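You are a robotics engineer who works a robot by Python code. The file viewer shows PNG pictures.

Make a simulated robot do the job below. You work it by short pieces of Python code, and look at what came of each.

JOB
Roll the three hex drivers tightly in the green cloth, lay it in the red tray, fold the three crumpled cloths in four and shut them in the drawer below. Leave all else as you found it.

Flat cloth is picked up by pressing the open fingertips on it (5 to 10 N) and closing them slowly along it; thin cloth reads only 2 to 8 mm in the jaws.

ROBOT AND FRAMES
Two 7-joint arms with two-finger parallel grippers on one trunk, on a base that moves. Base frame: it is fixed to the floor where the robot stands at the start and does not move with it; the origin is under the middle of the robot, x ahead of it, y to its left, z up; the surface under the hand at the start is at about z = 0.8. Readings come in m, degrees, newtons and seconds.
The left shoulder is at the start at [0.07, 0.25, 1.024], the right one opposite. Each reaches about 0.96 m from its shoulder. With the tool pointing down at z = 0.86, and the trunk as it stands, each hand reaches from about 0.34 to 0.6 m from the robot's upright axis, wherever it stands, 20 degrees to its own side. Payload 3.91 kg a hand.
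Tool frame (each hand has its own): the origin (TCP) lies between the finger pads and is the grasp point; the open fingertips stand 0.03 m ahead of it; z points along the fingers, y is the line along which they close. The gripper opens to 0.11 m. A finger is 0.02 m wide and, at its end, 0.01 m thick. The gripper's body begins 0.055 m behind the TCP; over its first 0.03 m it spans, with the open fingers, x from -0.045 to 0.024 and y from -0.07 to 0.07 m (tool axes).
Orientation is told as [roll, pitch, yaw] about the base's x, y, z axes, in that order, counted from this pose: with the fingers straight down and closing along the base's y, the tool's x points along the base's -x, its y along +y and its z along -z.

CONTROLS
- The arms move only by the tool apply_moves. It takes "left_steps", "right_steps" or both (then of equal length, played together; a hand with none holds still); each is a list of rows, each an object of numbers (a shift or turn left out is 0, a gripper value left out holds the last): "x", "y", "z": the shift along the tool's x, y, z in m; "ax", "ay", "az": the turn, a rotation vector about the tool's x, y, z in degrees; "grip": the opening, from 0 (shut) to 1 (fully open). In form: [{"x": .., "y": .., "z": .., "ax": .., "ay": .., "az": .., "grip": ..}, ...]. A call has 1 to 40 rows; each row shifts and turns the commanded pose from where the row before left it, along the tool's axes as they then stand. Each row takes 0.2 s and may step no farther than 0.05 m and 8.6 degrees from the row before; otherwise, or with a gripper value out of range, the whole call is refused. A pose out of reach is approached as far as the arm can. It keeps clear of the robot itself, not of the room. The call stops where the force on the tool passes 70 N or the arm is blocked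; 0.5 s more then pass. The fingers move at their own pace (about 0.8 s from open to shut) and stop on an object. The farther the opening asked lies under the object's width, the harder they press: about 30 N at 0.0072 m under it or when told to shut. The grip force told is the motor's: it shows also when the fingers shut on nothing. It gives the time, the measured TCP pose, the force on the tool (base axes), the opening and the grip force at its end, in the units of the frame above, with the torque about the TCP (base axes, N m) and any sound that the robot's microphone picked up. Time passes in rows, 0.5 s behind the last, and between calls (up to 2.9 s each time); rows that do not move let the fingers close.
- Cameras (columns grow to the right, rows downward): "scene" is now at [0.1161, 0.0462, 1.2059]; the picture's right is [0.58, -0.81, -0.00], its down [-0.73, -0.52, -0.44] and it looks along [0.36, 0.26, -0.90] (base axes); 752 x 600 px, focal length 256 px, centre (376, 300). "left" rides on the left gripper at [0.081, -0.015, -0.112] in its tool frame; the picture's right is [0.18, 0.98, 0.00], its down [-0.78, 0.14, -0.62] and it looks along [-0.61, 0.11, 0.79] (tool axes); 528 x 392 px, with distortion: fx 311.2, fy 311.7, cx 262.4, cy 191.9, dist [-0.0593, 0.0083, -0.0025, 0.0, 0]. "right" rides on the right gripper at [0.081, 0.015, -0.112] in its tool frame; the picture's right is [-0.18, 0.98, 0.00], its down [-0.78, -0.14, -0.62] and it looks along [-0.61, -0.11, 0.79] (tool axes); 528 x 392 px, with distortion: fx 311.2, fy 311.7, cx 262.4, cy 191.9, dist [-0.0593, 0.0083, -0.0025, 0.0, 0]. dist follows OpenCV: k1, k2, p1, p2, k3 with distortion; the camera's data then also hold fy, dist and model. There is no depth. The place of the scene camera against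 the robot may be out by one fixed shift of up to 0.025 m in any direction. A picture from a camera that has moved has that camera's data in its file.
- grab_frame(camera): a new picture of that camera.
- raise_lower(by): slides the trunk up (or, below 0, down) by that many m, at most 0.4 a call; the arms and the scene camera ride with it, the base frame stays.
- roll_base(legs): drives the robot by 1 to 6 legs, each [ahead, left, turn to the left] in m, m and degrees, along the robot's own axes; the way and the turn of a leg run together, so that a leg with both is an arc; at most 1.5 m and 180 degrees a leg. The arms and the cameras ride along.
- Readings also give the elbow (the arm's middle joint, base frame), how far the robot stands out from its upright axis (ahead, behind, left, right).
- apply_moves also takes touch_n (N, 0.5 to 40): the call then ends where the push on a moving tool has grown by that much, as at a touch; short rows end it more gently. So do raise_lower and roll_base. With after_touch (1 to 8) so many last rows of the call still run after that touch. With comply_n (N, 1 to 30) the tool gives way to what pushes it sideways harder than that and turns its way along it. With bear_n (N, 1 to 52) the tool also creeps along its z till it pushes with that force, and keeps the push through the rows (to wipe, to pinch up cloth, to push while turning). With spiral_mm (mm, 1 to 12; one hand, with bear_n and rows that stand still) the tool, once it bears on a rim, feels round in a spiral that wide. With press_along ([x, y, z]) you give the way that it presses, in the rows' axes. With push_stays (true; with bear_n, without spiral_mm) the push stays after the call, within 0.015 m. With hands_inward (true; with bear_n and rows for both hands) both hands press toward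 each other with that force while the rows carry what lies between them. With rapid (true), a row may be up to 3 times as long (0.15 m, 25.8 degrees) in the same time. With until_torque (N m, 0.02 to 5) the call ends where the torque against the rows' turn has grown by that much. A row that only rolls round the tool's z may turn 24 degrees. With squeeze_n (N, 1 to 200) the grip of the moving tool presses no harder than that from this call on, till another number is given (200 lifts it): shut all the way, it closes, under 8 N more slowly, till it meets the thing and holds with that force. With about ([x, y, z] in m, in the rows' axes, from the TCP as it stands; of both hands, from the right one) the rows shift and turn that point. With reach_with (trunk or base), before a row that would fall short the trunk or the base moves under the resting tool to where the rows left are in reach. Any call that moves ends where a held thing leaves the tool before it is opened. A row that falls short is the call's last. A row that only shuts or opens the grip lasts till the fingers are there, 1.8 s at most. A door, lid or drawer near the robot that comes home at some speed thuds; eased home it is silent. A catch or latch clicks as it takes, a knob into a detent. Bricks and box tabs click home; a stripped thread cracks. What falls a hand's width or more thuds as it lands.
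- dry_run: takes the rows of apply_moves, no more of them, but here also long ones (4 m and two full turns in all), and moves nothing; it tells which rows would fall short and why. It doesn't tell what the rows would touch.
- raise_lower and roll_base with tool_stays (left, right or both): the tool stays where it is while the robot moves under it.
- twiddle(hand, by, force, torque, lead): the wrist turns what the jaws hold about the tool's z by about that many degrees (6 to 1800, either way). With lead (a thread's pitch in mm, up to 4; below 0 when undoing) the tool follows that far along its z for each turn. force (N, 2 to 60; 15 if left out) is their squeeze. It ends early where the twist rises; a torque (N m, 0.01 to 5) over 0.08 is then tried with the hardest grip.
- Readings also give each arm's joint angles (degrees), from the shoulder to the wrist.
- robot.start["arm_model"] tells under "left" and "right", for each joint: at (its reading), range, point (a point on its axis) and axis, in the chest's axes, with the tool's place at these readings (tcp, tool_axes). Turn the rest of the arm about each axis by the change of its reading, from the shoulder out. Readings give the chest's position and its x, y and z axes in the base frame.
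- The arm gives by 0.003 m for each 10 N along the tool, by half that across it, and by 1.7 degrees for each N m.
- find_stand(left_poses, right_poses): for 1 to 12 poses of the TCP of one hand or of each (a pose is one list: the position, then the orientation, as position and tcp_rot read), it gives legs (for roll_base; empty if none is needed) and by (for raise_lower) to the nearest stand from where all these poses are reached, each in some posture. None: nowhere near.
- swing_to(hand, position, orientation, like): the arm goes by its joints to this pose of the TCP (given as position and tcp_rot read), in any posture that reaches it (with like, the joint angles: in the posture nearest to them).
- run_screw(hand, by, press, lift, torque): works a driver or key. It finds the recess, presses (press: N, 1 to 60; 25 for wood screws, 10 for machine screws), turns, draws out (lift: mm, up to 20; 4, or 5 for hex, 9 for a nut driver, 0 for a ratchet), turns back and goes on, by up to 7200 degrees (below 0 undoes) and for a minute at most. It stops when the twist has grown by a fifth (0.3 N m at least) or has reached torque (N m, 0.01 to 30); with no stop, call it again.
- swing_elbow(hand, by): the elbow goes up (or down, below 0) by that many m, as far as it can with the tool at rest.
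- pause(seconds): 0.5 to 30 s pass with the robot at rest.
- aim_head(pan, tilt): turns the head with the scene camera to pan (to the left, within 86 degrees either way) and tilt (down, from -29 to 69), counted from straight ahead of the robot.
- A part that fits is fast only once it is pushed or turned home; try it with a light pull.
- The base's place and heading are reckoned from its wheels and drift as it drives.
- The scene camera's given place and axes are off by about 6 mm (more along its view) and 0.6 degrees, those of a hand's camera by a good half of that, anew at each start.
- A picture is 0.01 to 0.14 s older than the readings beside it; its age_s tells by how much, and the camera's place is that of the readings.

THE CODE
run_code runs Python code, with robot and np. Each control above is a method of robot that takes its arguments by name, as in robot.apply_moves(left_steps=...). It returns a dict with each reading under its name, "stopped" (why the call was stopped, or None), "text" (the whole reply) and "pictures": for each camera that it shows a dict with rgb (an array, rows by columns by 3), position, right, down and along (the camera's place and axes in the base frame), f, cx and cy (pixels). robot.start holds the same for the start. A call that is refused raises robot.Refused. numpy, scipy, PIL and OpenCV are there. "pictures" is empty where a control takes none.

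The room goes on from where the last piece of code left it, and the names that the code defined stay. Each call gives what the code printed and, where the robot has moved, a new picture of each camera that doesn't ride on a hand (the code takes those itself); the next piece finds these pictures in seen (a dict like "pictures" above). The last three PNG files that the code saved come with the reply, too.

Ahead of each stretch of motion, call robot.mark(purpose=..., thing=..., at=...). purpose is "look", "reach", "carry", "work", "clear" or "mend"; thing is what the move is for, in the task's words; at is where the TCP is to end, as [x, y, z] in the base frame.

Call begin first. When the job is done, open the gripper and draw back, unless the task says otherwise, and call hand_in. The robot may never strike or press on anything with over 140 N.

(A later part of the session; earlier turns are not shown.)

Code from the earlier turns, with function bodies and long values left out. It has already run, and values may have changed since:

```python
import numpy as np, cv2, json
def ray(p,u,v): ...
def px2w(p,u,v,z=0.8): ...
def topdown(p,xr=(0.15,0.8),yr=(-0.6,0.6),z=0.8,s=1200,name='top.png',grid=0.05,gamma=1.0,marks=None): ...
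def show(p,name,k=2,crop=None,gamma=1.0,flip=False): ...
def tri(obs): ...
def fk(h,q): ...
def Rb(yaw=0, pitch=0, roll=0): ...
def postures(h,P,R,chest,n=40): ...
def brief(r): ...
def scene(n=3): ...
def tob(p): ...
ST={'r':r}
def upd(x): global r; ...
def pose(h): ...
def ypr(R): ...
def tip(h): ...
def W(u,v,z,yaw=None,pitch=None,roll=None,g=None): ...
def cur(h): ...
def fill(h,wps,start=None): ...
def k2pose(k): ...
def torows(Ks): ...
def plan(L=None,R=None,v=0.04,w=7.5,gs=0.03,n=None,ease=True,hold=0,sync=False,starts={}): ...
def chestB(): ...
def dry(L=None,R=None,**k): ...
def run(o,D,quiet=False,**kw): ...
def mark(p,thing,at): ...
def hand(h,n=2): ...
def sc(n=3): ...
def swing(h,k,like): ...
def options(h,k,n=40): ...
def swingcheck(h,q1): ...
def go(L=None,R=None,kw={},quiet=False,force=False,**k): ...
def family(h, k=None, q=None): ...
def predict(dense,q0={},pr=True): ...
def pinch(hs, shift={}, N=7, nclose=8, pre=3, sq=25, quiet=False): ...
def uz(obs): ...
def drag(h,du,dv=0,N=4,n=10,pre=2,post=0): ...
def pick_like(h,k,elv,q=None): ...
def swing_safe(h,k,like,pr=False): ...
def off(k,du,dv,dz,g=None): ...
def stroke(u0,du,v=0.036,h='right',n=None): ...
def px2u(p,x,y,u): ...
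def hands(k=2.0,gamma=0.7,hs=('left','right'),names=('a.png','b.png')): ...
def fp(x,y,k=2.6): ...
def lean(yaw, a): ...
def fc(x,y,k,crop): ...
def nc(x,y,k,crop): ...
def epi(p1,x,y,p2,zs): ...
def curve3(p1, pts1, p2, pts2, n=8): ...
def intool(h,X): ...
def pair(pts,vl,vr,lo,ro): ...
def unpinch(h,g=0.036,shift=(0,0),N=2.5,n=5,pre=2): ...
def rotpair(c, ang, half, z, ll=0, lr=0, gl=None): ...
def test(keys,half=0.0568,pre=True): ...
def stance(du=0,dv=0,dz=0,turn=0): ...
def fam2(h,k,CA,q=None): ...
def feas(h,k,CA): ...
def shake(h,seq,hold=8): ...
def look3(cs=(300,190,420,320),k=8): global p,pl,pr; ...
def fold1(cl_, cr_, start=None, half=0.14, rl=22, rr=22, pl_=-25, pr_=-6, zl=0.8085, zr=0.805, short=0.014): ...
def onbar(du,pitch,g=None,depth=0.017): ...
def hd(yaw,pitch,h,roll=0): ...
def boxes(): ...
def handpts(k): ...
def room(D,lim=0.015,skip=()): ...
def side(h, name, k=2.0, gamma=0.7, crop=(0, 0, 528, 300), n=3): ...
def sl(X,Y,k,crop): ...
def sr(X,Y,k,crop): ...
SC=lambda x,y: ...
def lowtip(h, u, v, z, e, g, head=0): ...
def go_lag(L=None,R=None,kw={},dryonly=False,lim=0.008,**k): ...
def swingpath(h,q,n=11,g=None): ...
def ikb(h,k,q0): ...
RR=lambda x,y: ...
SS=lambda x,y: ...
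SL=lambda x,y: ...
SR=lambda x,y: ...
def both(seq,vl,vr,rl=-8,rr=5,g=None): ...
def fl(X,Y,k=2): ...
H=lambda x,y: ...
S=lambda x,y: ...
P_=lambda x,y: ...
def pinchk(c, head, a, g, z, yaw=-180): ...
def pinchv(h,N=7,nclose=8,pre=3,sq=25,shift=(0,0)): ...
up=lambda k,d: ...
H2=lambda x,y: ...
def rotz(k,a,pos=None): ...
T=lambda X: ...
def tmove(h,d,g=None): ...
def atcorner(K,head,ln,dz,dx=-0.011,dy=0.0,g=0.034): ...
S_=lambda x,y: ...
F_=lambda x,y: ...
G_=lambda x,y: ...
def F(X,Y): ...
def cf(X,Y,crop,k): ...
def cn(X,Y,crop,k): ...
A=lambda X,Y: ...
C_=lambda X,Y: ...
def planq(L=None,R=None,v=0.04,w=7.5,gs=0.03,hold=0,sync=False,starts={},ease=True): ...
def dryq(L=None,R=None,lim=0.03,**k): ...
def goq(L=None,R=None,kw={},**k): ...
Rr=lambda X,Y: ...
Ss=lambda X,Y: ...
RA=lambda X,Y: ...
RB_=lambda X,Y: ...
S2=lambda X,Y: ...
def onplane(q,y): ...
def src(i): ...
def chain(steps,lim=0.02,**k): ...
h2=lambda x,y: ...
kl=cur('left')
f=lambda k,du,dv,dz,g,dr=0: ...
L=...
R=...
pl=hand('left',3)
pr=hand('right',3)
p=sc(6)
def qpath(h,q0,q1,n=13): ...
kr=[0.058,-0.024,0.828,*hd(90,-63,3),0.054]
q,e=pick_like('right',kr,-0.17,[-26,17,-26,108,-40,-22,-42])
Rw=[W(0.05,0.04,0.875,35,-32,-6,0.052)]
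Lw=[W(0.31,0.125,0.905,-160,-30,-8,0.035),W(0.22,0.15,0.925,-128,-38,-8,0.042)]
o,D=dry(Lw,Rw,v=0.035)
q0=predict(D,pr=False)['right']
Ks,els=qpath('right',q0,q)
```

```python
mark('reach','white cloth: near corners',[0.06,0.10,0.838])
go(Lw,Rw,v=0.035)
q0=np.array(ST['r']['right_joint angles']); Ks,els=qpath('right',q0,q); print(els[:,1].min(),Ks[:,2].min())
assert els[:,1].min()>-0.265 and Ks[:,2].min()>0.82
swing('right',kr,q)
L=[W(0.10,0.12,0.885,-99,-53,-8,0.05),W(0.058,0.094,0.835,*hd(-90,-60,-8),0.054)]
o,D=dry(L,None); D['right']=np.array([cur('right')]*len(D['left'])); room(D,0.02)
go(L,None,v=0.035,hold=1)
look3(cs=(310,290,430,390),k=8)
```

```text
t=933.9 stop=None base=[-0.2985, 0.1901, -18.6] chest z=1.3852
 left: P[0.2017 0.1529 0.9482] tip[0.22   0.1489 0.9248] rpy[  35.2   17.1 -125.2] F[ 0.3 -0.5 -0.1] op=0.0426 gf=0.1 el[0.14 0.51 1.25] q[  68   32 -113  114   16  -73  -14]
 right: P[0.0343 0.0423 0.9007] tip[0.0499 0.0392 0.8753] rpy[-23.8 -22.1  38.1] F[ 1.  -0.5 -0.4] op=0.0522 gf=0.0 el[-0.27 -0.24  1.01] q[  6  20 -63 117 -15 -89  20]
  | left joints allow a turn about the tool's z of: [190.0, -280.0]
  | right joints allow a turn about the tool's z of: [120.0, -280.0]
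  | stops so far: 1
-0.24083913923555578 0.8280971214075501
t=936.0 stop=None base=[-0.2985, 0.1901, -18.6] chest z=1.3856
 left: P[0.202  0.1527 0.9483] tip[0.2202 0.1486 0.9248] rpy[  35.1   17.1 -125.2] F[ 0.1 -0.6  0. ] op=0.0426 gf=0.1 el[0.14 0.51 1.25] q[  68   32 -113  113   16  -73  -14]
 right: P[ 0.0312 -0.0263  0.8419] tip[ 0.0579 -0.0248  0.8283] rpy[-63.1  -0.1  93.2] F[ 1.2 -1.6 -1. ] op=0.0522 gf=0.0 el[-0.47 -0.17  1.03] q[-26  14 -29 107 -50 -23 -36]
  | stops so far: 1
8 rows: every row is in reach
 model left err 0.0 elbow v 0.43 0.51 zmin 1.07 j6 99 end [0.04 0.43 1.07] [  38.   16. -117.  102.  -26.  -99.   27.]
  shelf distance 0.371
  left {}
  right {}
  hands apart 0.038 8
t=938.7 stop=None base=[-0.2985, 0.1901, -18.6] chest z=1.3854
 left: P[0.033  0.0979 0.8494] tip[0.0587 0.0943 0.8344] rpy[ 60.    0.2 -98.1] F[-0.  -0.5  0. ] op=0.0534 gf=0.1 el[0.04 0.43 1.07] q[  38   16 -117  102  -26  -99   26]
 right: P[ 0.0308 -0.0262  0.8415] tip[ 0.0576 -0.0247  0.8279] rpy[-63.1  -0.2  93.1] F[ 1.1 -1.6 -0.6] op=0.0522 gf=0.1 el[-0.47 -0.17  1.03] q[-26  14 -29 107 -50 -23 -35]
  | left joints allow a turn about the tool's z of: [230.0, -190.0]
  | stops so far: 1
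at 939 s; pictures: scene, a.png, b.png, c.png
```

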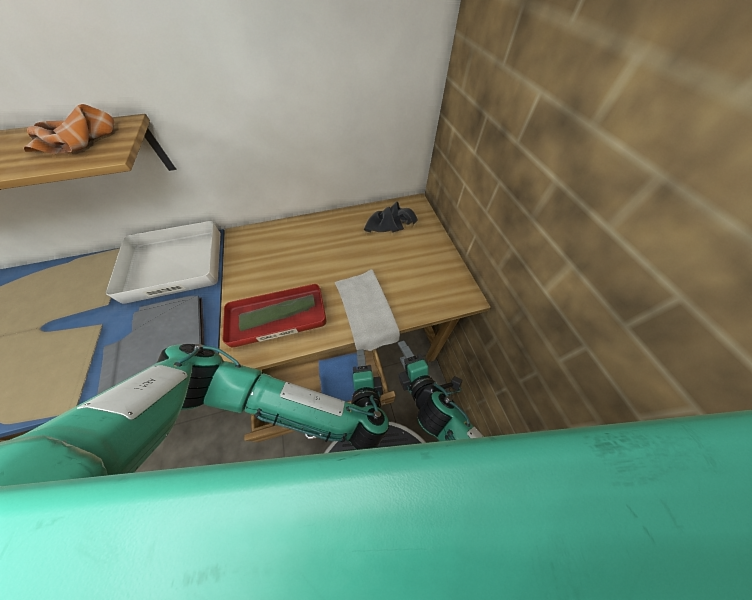

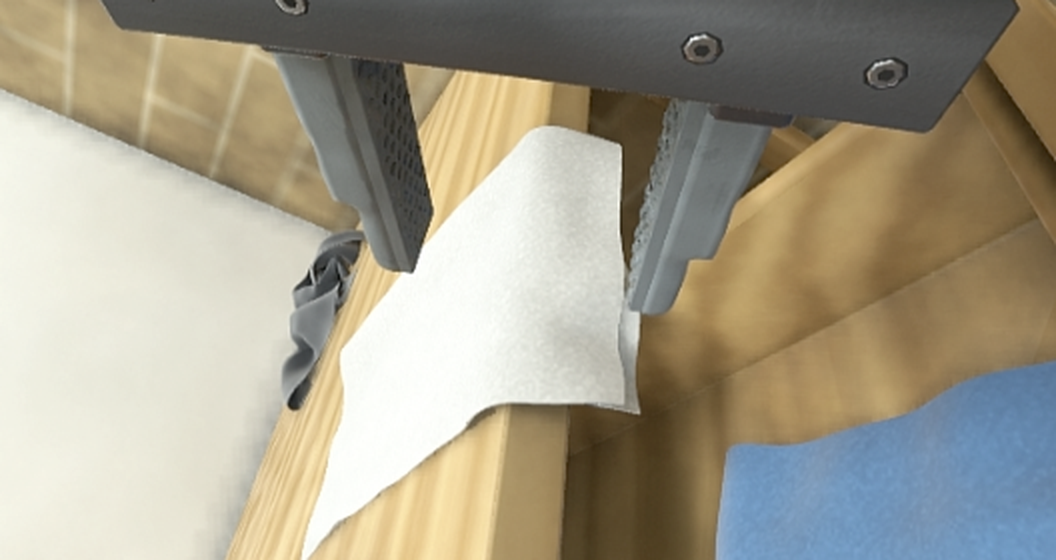

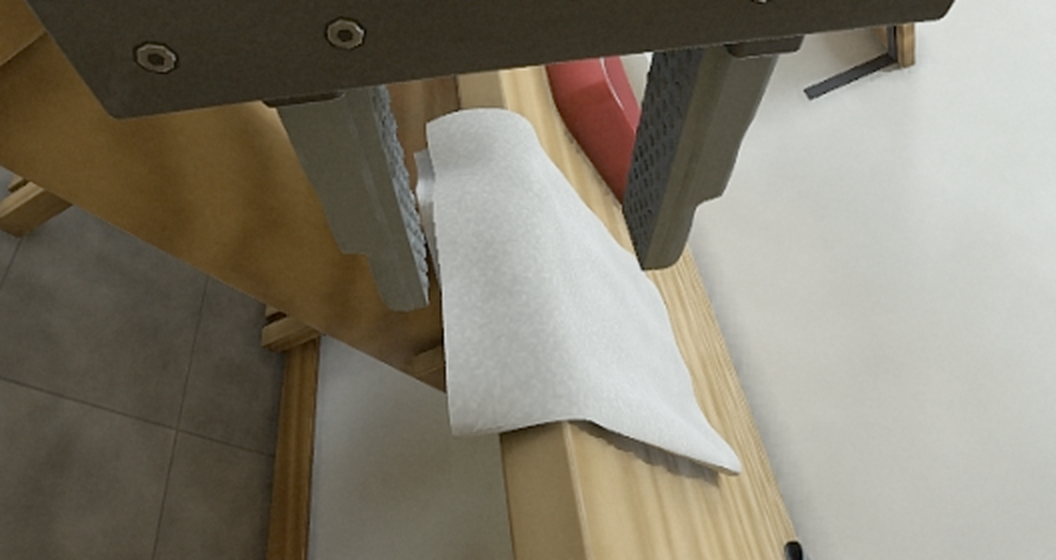

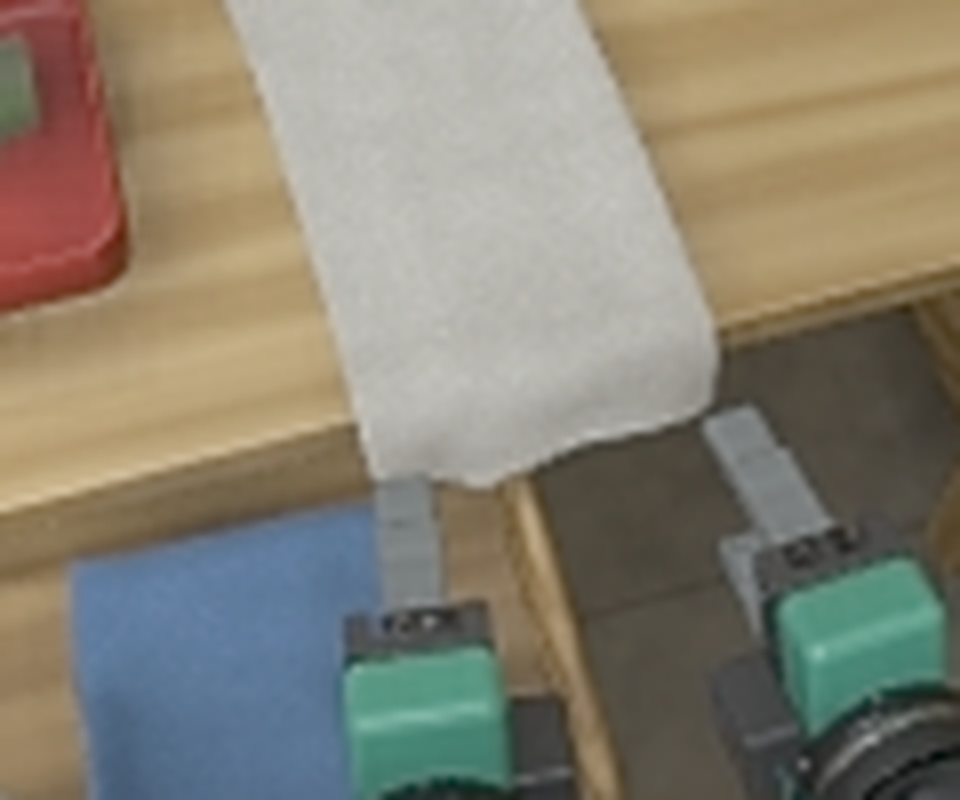

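```python
S_=lambda x,y: cn(x,y,(310,290),8)
print('left top corner',tri([(pl,*fl(625,404)),(pr,*fl(427,123))]))
print('left low corner',tri([(pl,*fl(640,414)),(pr,*fl(415,152))]))
print('fold corner',tri([(pl,*fl(621,145)),(pr,*fl(452,435))]),tri([(p,*S_(710,405)),(pr,*fl(452,435))]))
print('left corner scene',tri([(pl,*fl(625,404)),(p,*S_(377,482))]))
print(curve3(pl,[fl(625,404),fl(617,340),fl(624,270),fl(620,200),fl(621,145)],p,[S_(377,482),S_(430,478),S_(480,488),S_(560,448),S_(640,428),S_(710,405)],7).round(3))
print(curve3(pr,[fl(452,435),fl(445,350),fl(440,270),fl(432,200),fl(427,123)],p,[S_(710,405),S_(640,428),S_(560,448),S_(480,488),S_(430,478),S_(377,482)],7).round(3))
print('edge L',px2w(pl,*fl(508,407),0.801).round(3),'R',px2w(pr,*fl(563,423),0.801).round(3))
print('far corners',px2w(pl,*fl(341,353),0.81).round(3),px2w(pr,*fl(741,470),0.81).round(3))
```

```text
left top corner (array([0.09988987, 0.09908204, 0.77234693]), [array([0.3, 0. ]), array([ 0.2, -0. ])])
left low corner (array([0.10905053, 0.09529437, 0.75889425]), [array([0.4, 0. ]), array([0.3, 0. ])])
fold corner (array([ 0.10878963, -0.03972075,  0.76766164]), [array([0.1, 0. ]), array([0.1, 0. ])]) (array([ 0.11308479, -0.03886276,  0.76574717]), [array([-0.1,  0.2]), array([-0.8, -0.9])])
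left corner scene (array([0.11585506, 0.09572341, 0.76362642]), [array([ 4.2, -6.6]), array([1.5, 0.7])])
[[ 0.12   0.087  0.757  0.103]
 [ 0.113  0.075  0.765  0.037]
 [ 0.104  0.064  0.772  0.081]
 [ 0.11   0.037  0.765  0.049]
 [ 0.113  0.012  0.764  0.072]
 [ 0.112 -0.014  0.765  0.017]
 [ 0.111 -0.04   0.767  1.344]]
[[ 0.114 -0.038  0.765  0.038]
 [ 0.113 -0.02   0.765  0.026]
 [ 0.112  0.001  0.766  0.042]
 [ 0.113  0.024  0.766  0.028]
 [ 0.107  0.045  0.768  0.079]
 [ 0.117  0.085  0.762  0.026]
 [ 0.111  0.103  0.771  4.512]]
edge L [0.128 0.1   0.801] R [ 0.126 -0.042  0.801]
far corners [ 0.433 -0.045  0.81 ] [ 0.444 -0.006  0.81 ]
at 939 s; pictures: none, as the robot has not moved
```

```python
vl,vr=0.085,-0.025
L=[lowtip('left',0.072,vl+0.006,0.768,33,0.07,-8),lowtip('left',0.092,vl+0.003,0.750,34,0.085,-8),lowtip('left',0.121,vl,0.749,34,0.085,-8)]
R=[lowtip('right',0.072,vr-0.003,0.772,29,0.062,3),lowtip('right',0.095,vr-0.001,0.757,29,0.07,3),lowtip('right',0.120,vr,0.756,29,0.07,3)]
o,D=go_lag(L,R,v=0.012,gs=0.015,sync=True,dryonly=True,lim=0.02)
```

```text
14 every row is in reach
 model left err 0.0002 elbow v 0.42 0.43 zmin 1.08 j6 99 end [0.05 0.42 1.09] [  42.   15. -113.   89.  -18.  -83.   28.]
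 model right err 0.0002 elbow v -0.18 -0.17 zmin 1.0 j6 24 end [-0.38 -0.17  1.  ] [-13.  11. -32.  94. -43. -24. -37.]
  shelf distance 0.478
  left {'body/drawer front': (0.0125, 6), 'body/drawer right': (0.0087, 11), 'fingers/bench': (0.0171, 7)}
  right {'body/drawer front': (0.0138, 5), 'fingers/bench': (0.0162, 11)}
  hands apart 0.026 11
at 939 s; pictures: scene
```

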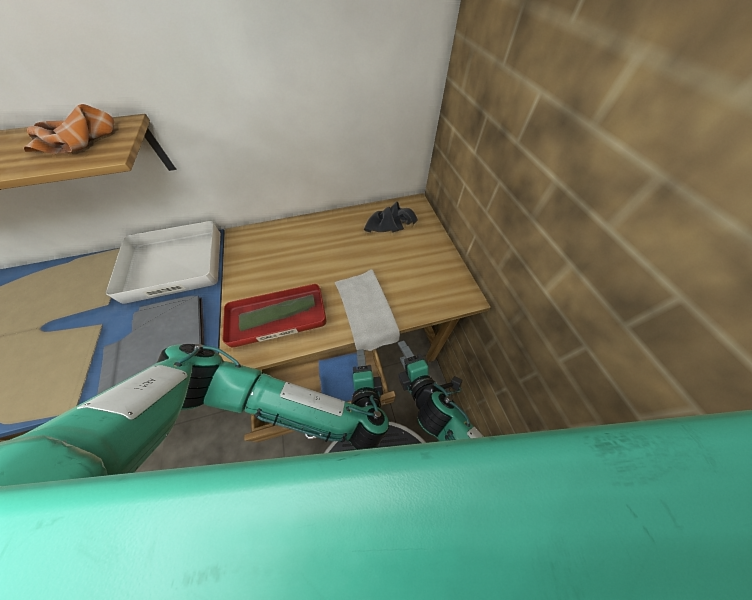

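```python
mark('reach','white cloth: near corners',[0.145,0.085,0.785])
go_lag(L,R,v=0.012,gs=0.015,sync=True)
look3(cs=(310,290,430,390),k=8)
```

```text
14 every row is in reach
 model left err 0.0002 elbow v 0.42 0.43 zmin 1.08 j6 99 end [0.05 0.42 1.09] [  42.   15. -113.   89.  -18.  -83.   28.]
 model right err 0.0002 elbow v -0.18 -0.17 zmin 1.0 j6 24 end [-0.38 -0.17  1.  ] [-13.  11. -32.  94. -43. -24. -37.]
  shelf distance 0.478
  left {}
  right {}
  hands apart 0.026 11
t=941.4 stop=None base=[-0.2985, 0.1901, -18.6] chest z=1.3858
 left: P[0.1192 0.0848 0.8017] tip[0.1439 0.0812 0.785 ] rpy[ 56.1  -0.2 -98. ] F[ 0.1 -0.5  0. ] op=0.0834 gf=0.0 el[0.05 0.42 1.09] q[  41   15 -112   90  -19  -83   28]
 right: P[ 0.1102 -0.0255  0.8008] tip[ 0.1364 -0.0243  0.7863] rpy[-61.    0.4  93. ] F[ 1.  -1.3 -0.5] op=0.0693 gf=0.0 el[-0.39 -0.17  1.  ] q[-13  11 -32  94 -44 -24 -37]
  | left joints allow a turn about the tool's z of: [230.0, -200.0]
  | right joints allow a turn about the tool's z of: [120.0, -160.0]
  | stops so far: 1
at 941 s; pictures: scene, a.png, b.png, c.png
```

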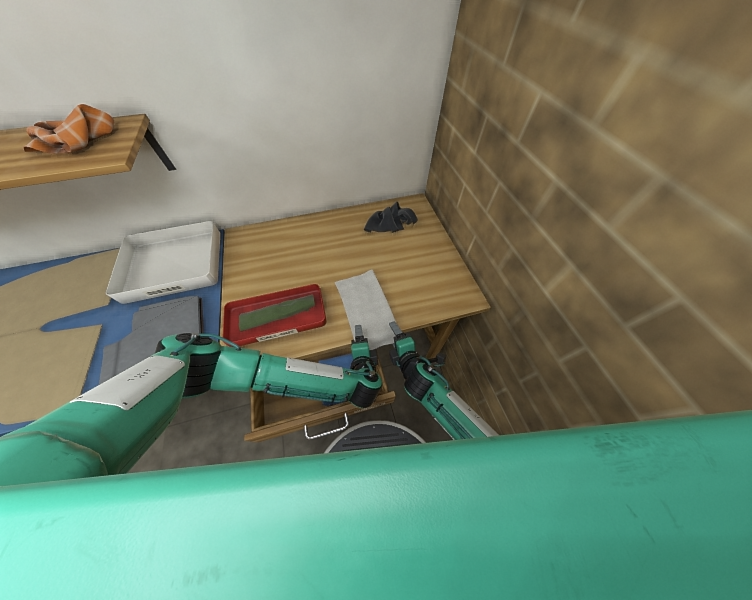

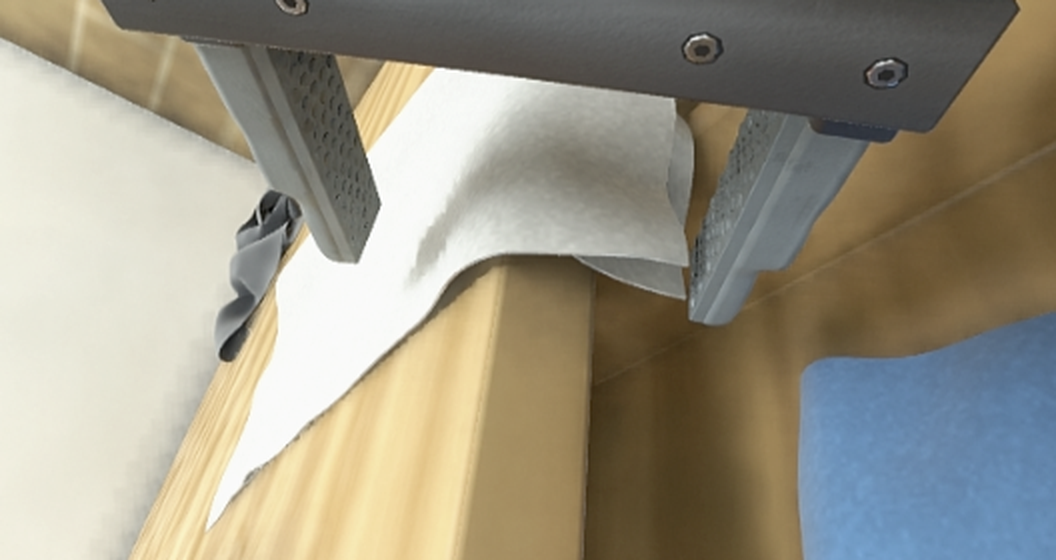

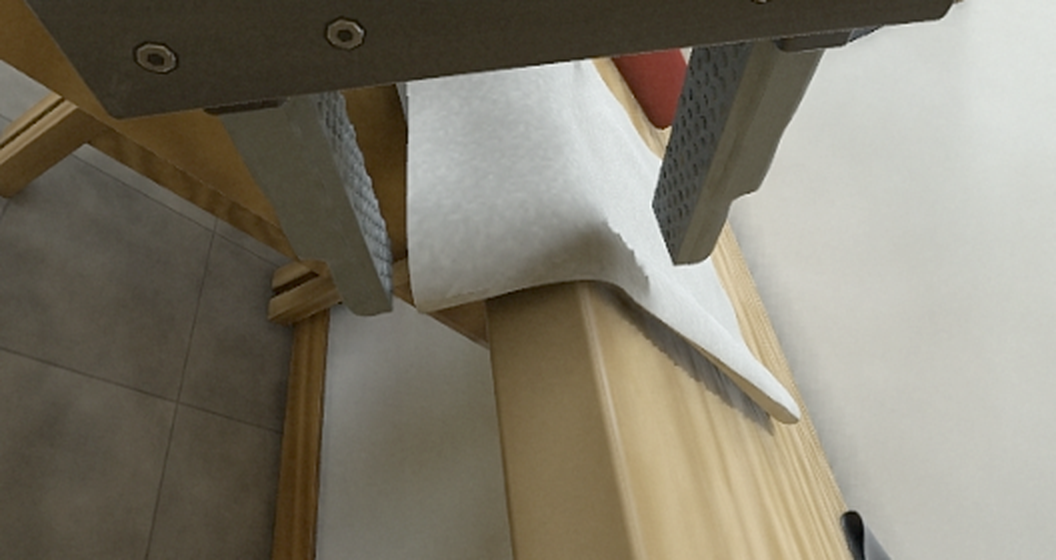

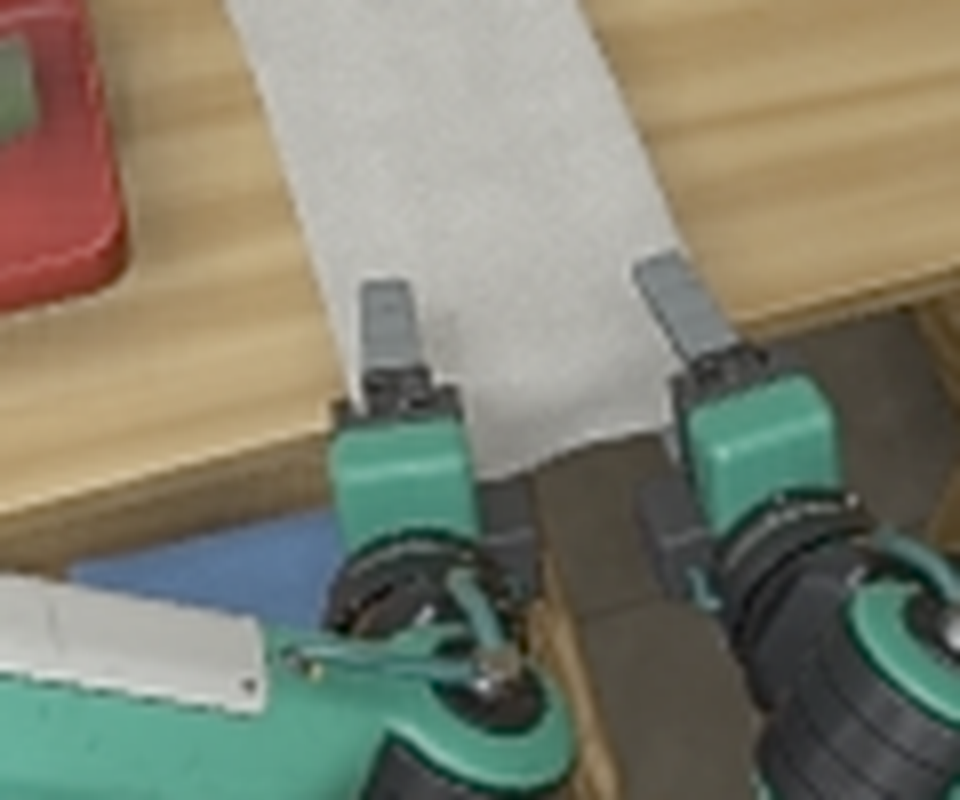

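```python
L=[lowtip('left',0.120,vl,0.753,34,0.08,-8),lowtip('left',0.112,vl,0.762,32,0.068,-8),lowtip('left',0.103,vl,0.777,29,0.05,-8),lowtip('left',0.102,vl,0.792,27,0.026,-8),lowtip('left',0.105,vl,0.801,27,0.0,-8)]
R=[lowtip('right',0.120,vr,0.761,29,0.066,3),lowtip('right',0.114,vr,0.768,29,0.058,3),lowtip('right',0.107,vr,0.780,28,0.044,3),lowtip('right',0.106,vr,0.793,27,0.024,3),lowtip('right',0.108,vr,0.801,27,0.0,3)]
go_lag(L,R,v=0.008,gs=0.008,sync=True,kw=dict(squeeze_n=200))
pl=hand('left',5); pr=hand('right',5); p=sc(4)
show(pl,'a.png',k=5,gamma=1.2,flip=True,crop=(190,40,370,220)); show(pr,'b.png',k=5,gamma=0.8,flip=True,crop=(160,40,340,220)); show(p,'c.png',k=6,crop=(300,240,460,380),gamma=0.8)
```

```text
16 every row is in reach
 model left err 0.0001 elbow v 0.42 0.42 zmin 1.07 j6 92 end [0.04 0.42 1.07] [  38.   14. -116.   92.  -27.  -92.   30.]
 model right err 0.0001 elbow v -0.17 -0.16 zmin 1.0 j6 25 end [-0.42 -0.16  1.01] [-18.  11. -30.  98. -48. -22. -35.]
  shelf distance 0.479
  left {}
  right {}
  hands apart 0.025 3
t=946.0 stop=None base=[-0.2985, 0.1901, -18.6] chest z=1.3859
 left: P[0.0792 0.0884 0.8146] tip[0.1057 0.0848 0.801 ] rpy[ 63.    0.2 -97.9] F[-0.  -0.6  0.1] op=0.0018 gf=30.4 el[0.04 0.42 1.07] q[  38   14 -116   92  -27  -92   30]
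 right: P[ 0.0815 -0.0254  0.8154] tip[ 0.1081 -0.0239  0.8016] rpy[-62.7  -0.5  93.1] F[ 0.8 -1.5 -0.7] op=0.0018 gf=29.3 el[-0.42 -0.16  1.01] q[-18  12 -30  98 -47 -22 -36]
  | left joints allow a turn about the tool's z of: [170.0, -170.0]
  | right joints allow a turn about the tool's z of: [140.0, -220.0]
  | stops so far: 1
at 946 s; pictures: scene, a.png, b.png, c.png
```

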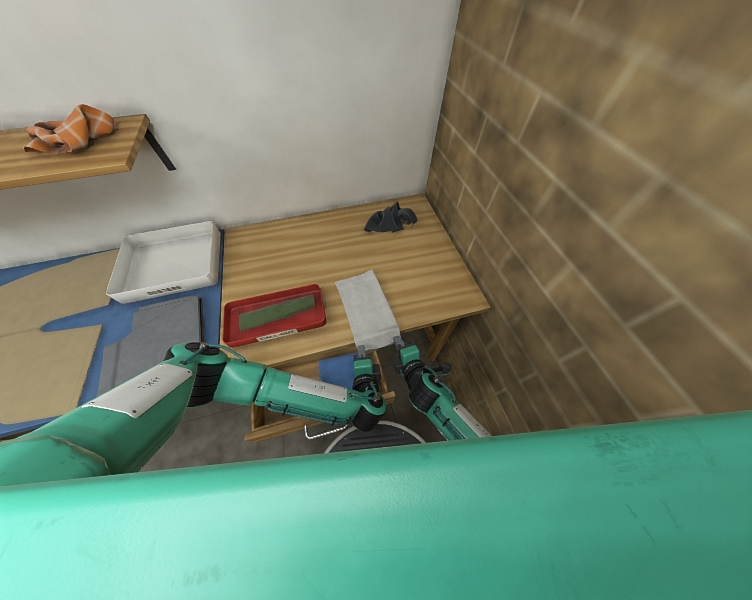

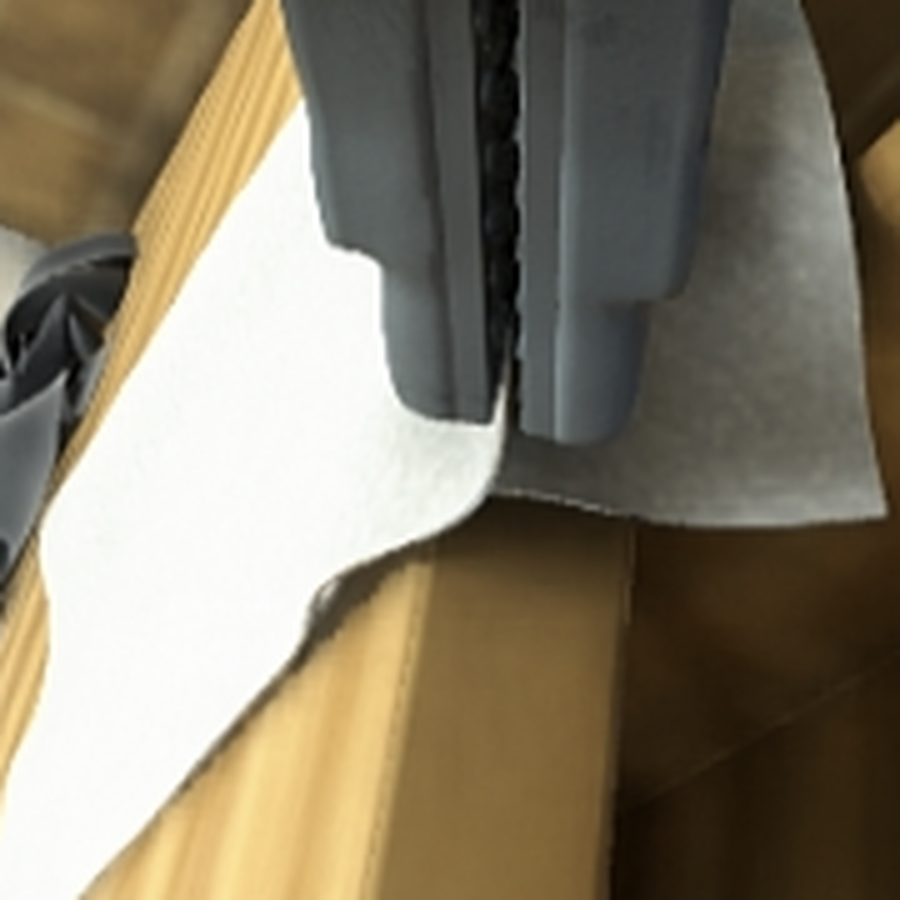

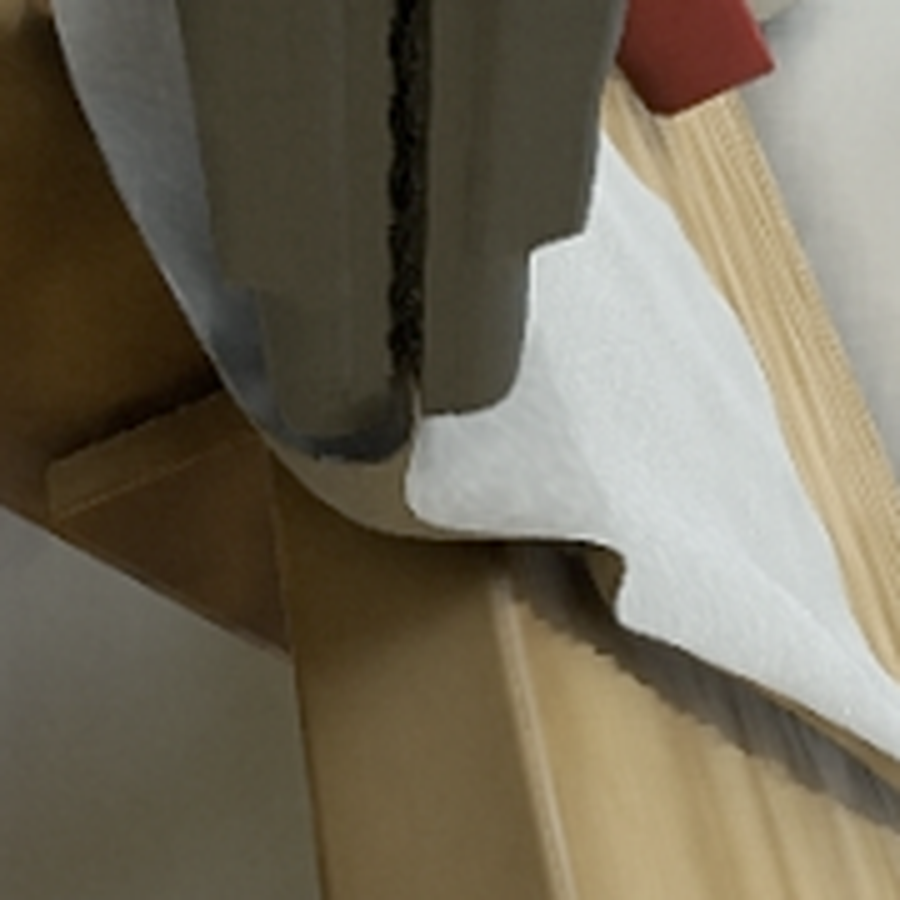

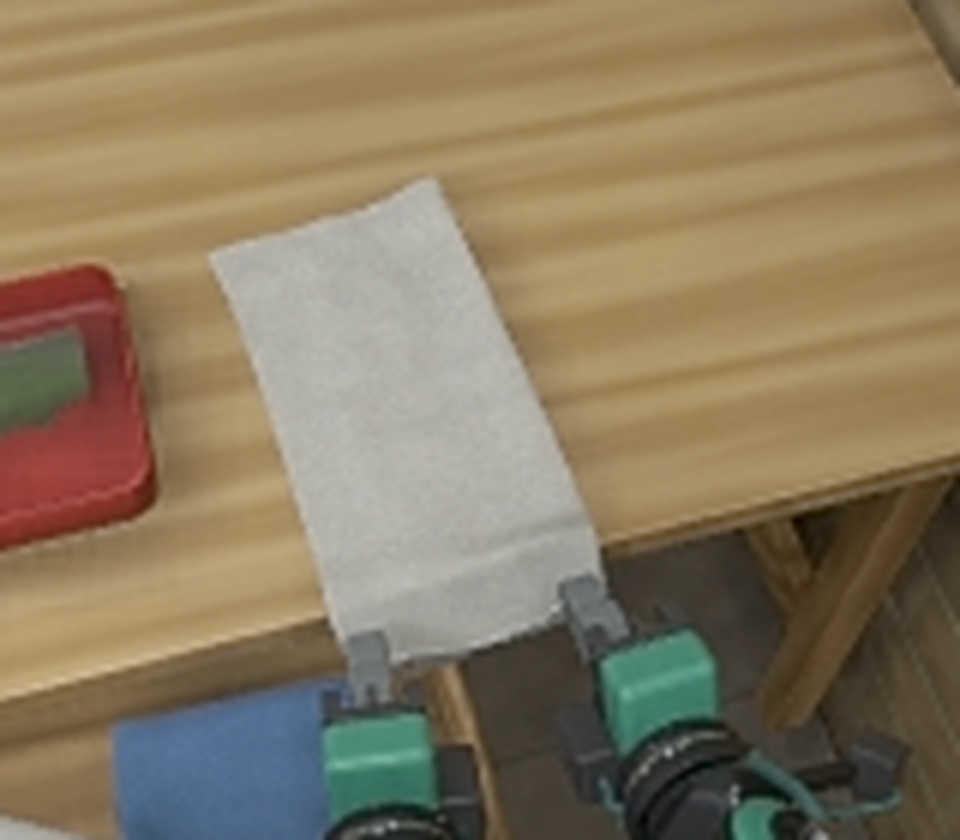

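```python
L=[lowtip('left',0.102,vl,0.795,27,0.022,-8),lowtip('left',0.094,vl,0.778,25,0.06,-8),lowtip('left',0.094,vl+0.003,0.758,22,0.095,-8),lowtip('left',0.098,vl+0.003,0.750,21,0.106,-9)]
R=[lowtip('right',0.105,vr,0.795,27,0.022,3),lowtip('right',0.097,vr,0.78,24,0.055,3),lowtip('right',0.097,vr,0.762,19,0.085,3),lowtip('right',0.10,vr,0.755,17,0.095,3)]
o,D=go_lag(L,R,v=0.012,gs=0.015,sync=True,dryonly=True,lim=0.02)
L2=[lowtip('left',0.134,vl,0.749,20,0.106,-9)]; R2=[lowtip('right',0.133,vr,0.755,15,0.095,3)]
o,D=go_lag(L+L2,R+R2,v=0.012,gs=0.015,sync=True,dryonly=True,lim=0.02)
```

```text
12 every row is in reach
 model left err 0.0001 elbow v 0.41 0.42 zmin 1.07 j6 93 end [0.03 0.41 1.07] [  38.   14. -118.   88.  -32.  -92.   32.]
 model right err 0.0001 elbow v -0.17 -0.01 zmin 1.01 j6 23 end [-0.43 -0.01  1.02] [-25. -12.  -5.  92. -72.  10. -34.]
  shelf distance 0.496
  left {'body/drawer front': (0.0054, 8), 'body/drawer right': (0.0029, 8)}
  right {'body/drawer front': (0.011, 7)}
  hands apart 0.028 5
15 every row is in reach
 model left err 0.0002 elbow v 0.41 0.42 zmin 1.07 j6 93 end [0.04 0.41 1.08] [  40.   13. -117.   84.  -32.  -89.   33.]
 model right err 0.0001 elbow v -0.17 0.01 zmin 1.01 j6 23 end [-0.4   0.01  1.02] [-21. -15.  -1.  88. -73.  13. -37.]
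  shelf distance 0.49
  left {'body/drawer front': (0.0047, 8), 'body/drawer right': (-0.0, 12)}
  right {'body/drawer front': (0.0109, 7), 'fingers/bench': (0.0158, 12)}
  hands apart 0.028 5
at 946 s; pictures: scene
```

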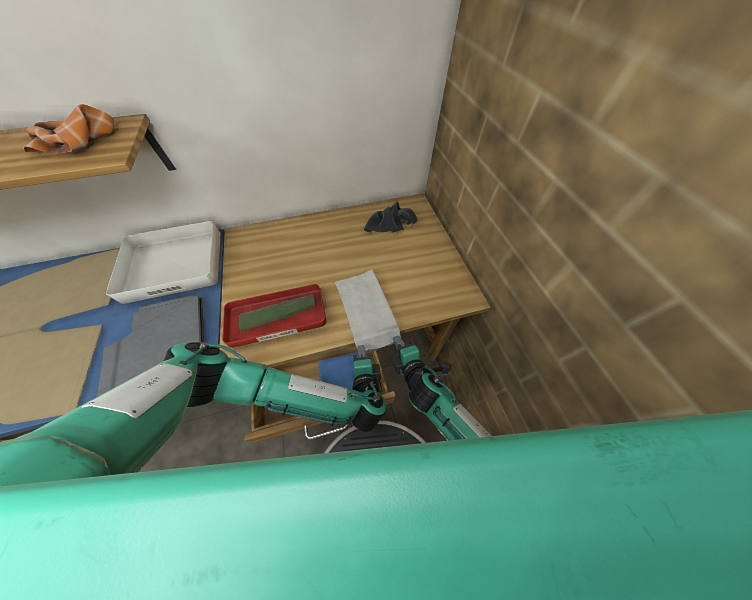

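```python
def atv(p,q,v):
    d=ray(p,*q); o=np.array(p['position']); return (o+d*(v-o[1])/d[1]).round(4)
print([atv(pl,cf(885,515,(190,40,370,220),5),v) for v in (0.092,0.096,0.1)])
print([atv(pr,cf(*q,(160,40,340,220),5),v) for q,v in [((330,505),-0.04),((240,405),-0.03),((110,160),0.01),((55,10),0.04)]])
L=[lowtip('left',0.102,vl,0.795,27,0.022,-8),lowtip('left',0.094,vl,0.778,27,0.06,-10),lowtip('left',0.094,vl+0.004,0.758,26,0.095,-13),lowtip('left',0.098,vl+0.006,0.749,26,0.106,-14)]
R=[lowtip('right',0.105,vr,0.795,27,0.022,3),lowtip('right',0.097,vr,0.78,25,0.055,4),lowtip('right',0.097,vr,0.762,22,0.085,6),lowtip('right',0.10,vr,0.752,21,0.10,7)]
L2=[lowtip('left',0.134,vl,0.748,25,0.106,-14)]; R2=[lowtip('right',0.133,vr,0.752,20,0.10,7)]
o,D=go_lag(L+L2,R+R2,v=0.012,gs=0.015,sync=True,dryonly=True,lim=0.02)
```

```text
[array([0.0992, 0.092 , 0.7613]), array([0.0942, 0.096 , 0.7653]), array([0.0892, 0.1   , 0.7693])]
[array([ 0.102 , -0.04  ,  0.7947]), array([ 0.095, -0.03 ,  0.79 ]), array([0.096 , 0.01  , 0.7761]), array([0.096, 0.04 , 0.769])]
15 every row is in reach
 model left err 0.0001 elbow v 0.41 0.43 zmin 1.07 j6 92 end [0.06 0.42 1.09] [  43.   16. -117.   88.  -29.  -82.   31.]
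 model right err 0.0001 elbow v -0.17 -0.13 zmin 1.0 j6 23 end [-0.4  -0.13  1.  ] [-16.   5. -23.  90. -58.  -7. -31.]
  shelf distance 0.471
  left {'body/drawer front': (0.0122, 8), 'body/drawer right': (0.0085, 12), 'fingers/bench': (0.0193, 12)}
  right {'body/drawer front': (0.0178, 7), 'fingers/bench': (0.0178, 12)}
  hands apart 0.028 4
at 946 s; pictures: scene
```

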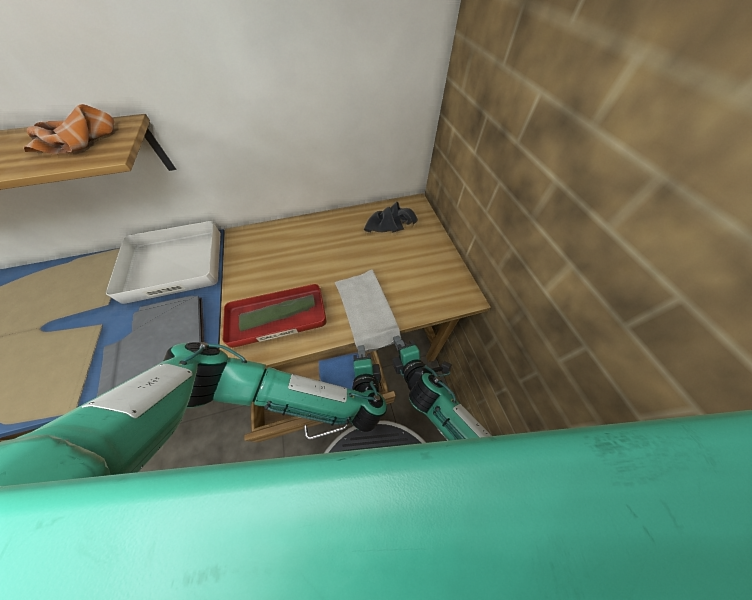

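```python
L=[lowtip('left',0.10,vl,0.796,27,0.022,-8),lowtip('left',0.084,vl+0.002,0.781,28,0.06,-10),lowtip('left',0.083,vl+0.008,0.760,28,0.098,-13),lowtip('left',0.095,vl+0.008,0.749,27,0.106,-14),lowtip('left',0.134,vl,0.748,25,0.106,-14)]
R=[lowtip('right',0.103,vr,0.796,27,0.022,3),lowtip('right',0.086,vr-0.001,0.783,26,0.055,4),lowtip('right',0.085,vr-0.003,0.763,23,0.088,6),lowtip('right',0.098,vr-0.003,0.752,21,0.10,7),lowtip('right',0.133,vr,0.752,20,0.10,7)]
mark('mend','white cloth: take both layers',[0.156,0.08,0.796])
o,D=go_lag(L,R,v=0.012,gs=0.015,sync=True,dryonly=True,lim=0.02)
```

```text
16 every row is in reach
 model left err 0.0001 elbow v 0.41 0.43 zmin 1.07 j6 92 end [0.06 0.42 1.09] [  43.   16. -117.   88.  -29.  -82.   31.]
 model right err 0.0002 elbow v -0.17 -0.13 zmin 1.0 j6 23 end [-0.4  -0.13  1.  ] [-16.   5. -23.  90. -58.  -7. -32.]
  shelf distance 0.471
  left {'body/drawer front': (0.0123, 0), 'body/drawer right': (0.0085, 13), 'fingers/bench': (0.0193, 13)}
  right {'body/drawer front': (0.019, 7), 'fingers/bench': (0.0178, 13)}
  hands apart 0.029 2
at 946 s; pictures: scene
```

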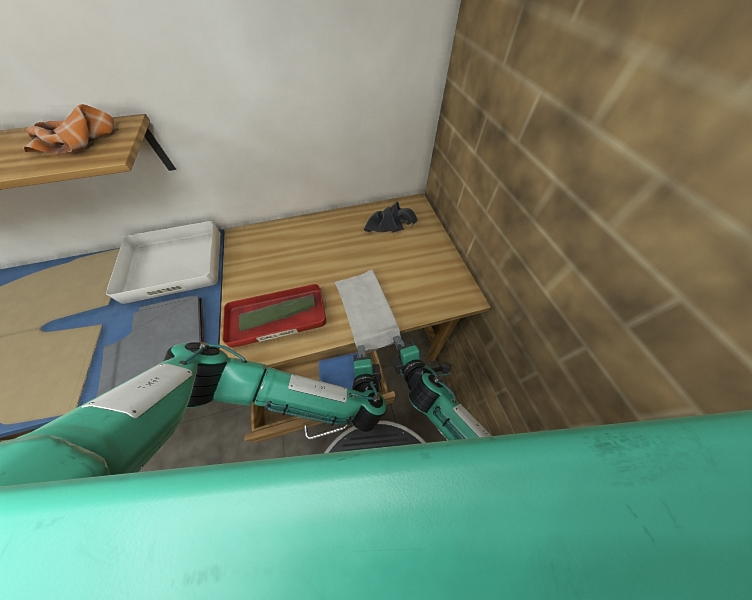

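```python
go_lag(L,R,v=0.011,gs=0.012,sync=True)
look3(cs=(310,290,430,390),k=8)
```

```text
18 every row is in reach
 model left err 0.0002 elbow v 0.41 0.43 zmin 1.07 j6 92 end [0.06 0.42 1.09] [  43.   16. -117.   88.  -29.  -82.   31.]
 model right err 0.0002 elbow v -0.17 -0.13 zmin 1.0 j6 23 end [-0.4  -0.13  1.  ] [-16.   5. -23.  90. -58.  -7. -32.]
  shelf distance 0.471
  left {}
  right {}
  hands apart 0.029 2
t=949.5 stop=None base=[-0.2985, 0.1901, -18.6] chest z=1.3856
 left: P[0.1297 0.0868 0.8086] tip[0.1561 0.0802 0.7959] rpy[  64.9   -0.2 -103.9] F[ 0.1 -0.5  0.1] op=0.1071 gf=0.1 el[0.06 0.42 1.09] q[  43   16 -118   88  -29  -83   31]
 right: P[ 0.1228 -0.0263  0.8092] tip[ 0.1508 -0.0229  0.7989] rpy[-69.9   0.4  97. ] F[ 0.8 -1.9 -0.6] op=0.0996 gf=0.0 el[-0.4  -0.13  1.  ] q[-16   6 -23  91 -58  -7 -32]
  | left joints allow a turn about the tool's z of: [220.0, -190.0]
  | right joints allow a turn about the tool's z of: [260.0, -190.0]
  | stops so far: 1
at 950 s; pictures: scene, a.png, b.png, c.png
```

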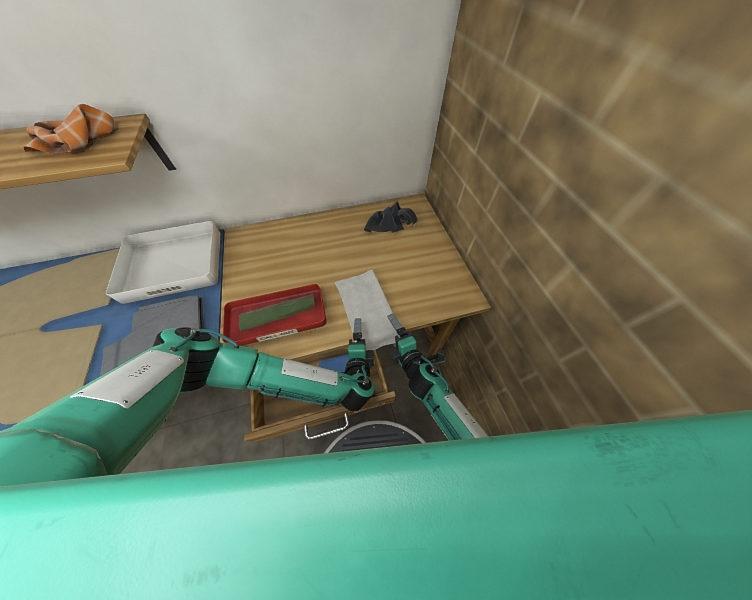

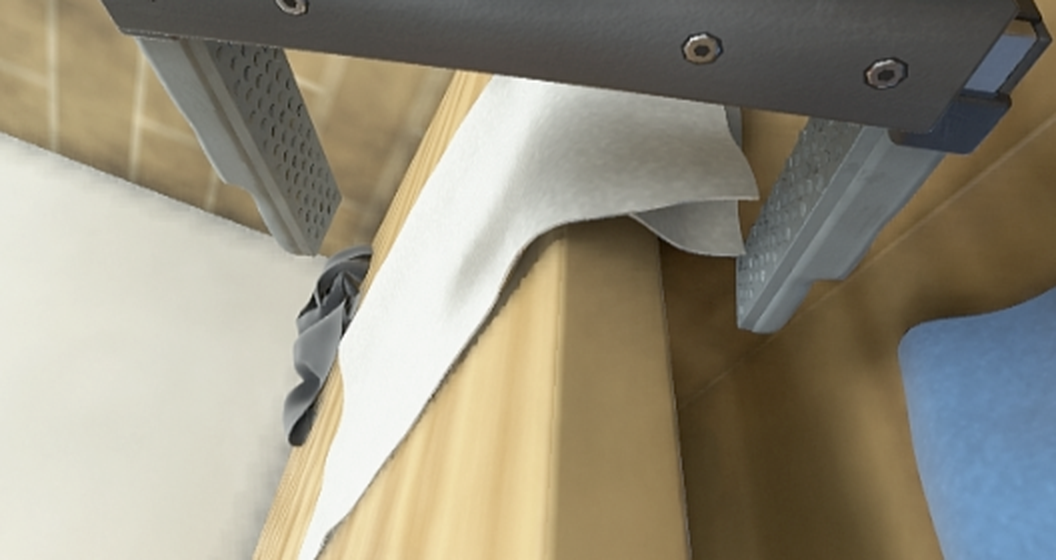

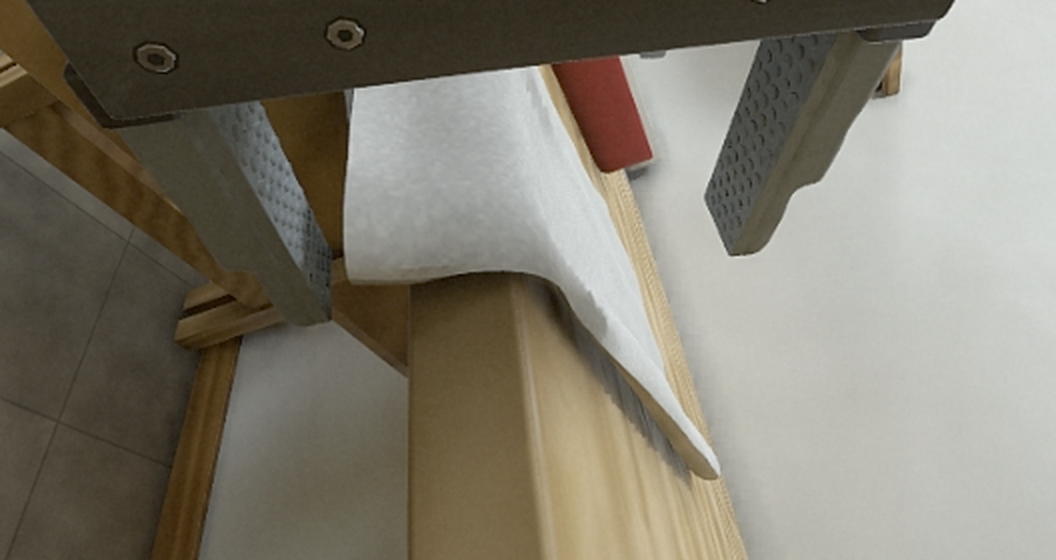

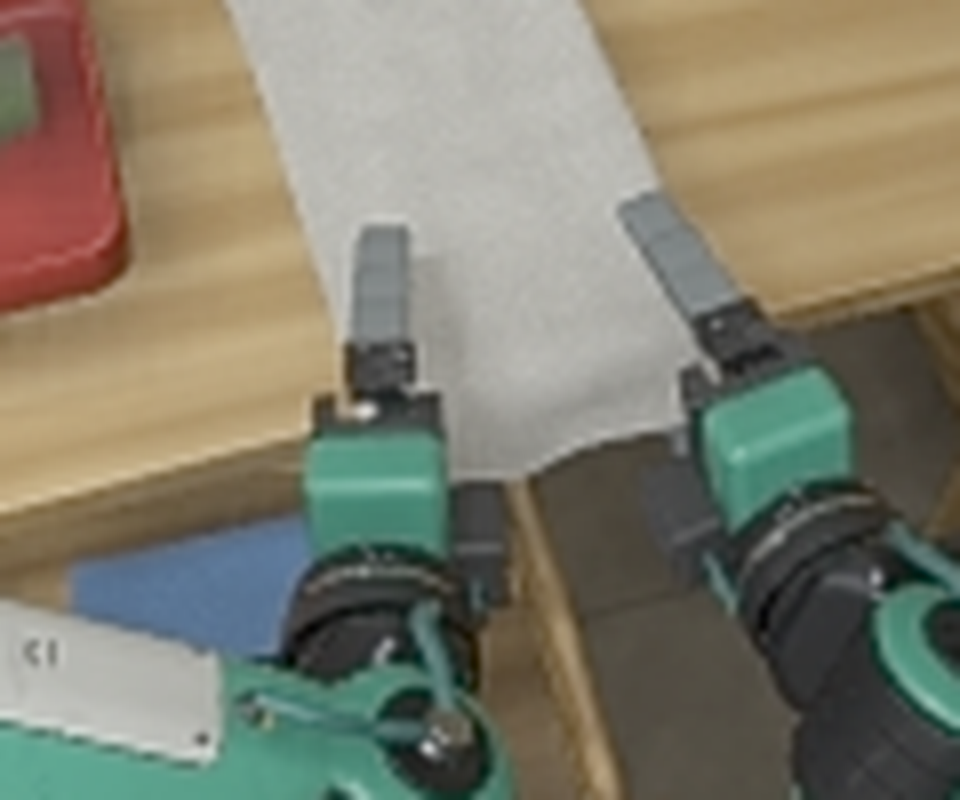

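```python
L=[lowtip('left',0.132,vl,0.756,25,0.098,-14),lowtip('left',0.124,vl,0.766,25,0.085,-13),lowtip('left',0.119,vl,0.783,25,0.058,-11)]
R=[lowtip('right',0.132,vr,0.76,20,0.092,7),lowtip('right',0.125,vr,0.767,21,0.082,6),lowtip('right',0.121,vr,0.784,23,0.056,5)]
go_lag(L,R,v=0.008,gs=0.010,sync=True)
pl=hand('left',4); pr=hand('right',4)
show(pl,'a.png',k=4,gamma=1.2,flip=True,crop=(140,40,370,250)); show(pr,'b.png',k=4,gamma=0.8,flip=True,crop=(160,40,390,250))
```

```text
10 every row is in reach
 model left err 0.0001 elbow v 0.42 0.42 zmin 1.09 j6 89 end [0.05 0.42 1.09] [  41.   15. -117.   91.  -28.  -89.   30.]
 model right err 0.0002 elbow v -0.16 -0.13 zmin 1.0 j6 16 end [-0.41 -0.16  1.  ] [-16.  10. -28.  96. -52. -16. -33.]
  shelf distance 0.469
  left {}
  right {}
  hands apart 0.031 7
t=951.6 stop=None base=[-0.2985, 0.1901, -18.6] chest z=1.3856
 left: P[0.1035 0.0881 0.8219] tip[0.1302 0.0829 0.8092] rpy[  64.9   -0.2 -100.8] F[-0.  -0.4 -0.3] op=0.0579 gf=0.2 el[0.05 0.42 1.08] q[  41   16 -117   92  -28  -89   30]
 right: P[ 0.1045 -0.0261  0.822 ] tip[ 0.132  -0.0237  0.8104] rpy[-67.2   0.   94.8] F[ 1.  -2.1 -0.4] op=0.0555 gf=0.0 el[-0.41 -0.15  1.  ] q[-17  10 -28  96 -52 -16 -33]
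  | left joints allow a turn about the tool's z of: [220.0, -190.0]
  | right joints allow a turn about the tool's z of: [190.0, -220.0]
  | stops so far: 1
at 952 s; pictures: scene, a.png, b.png
```

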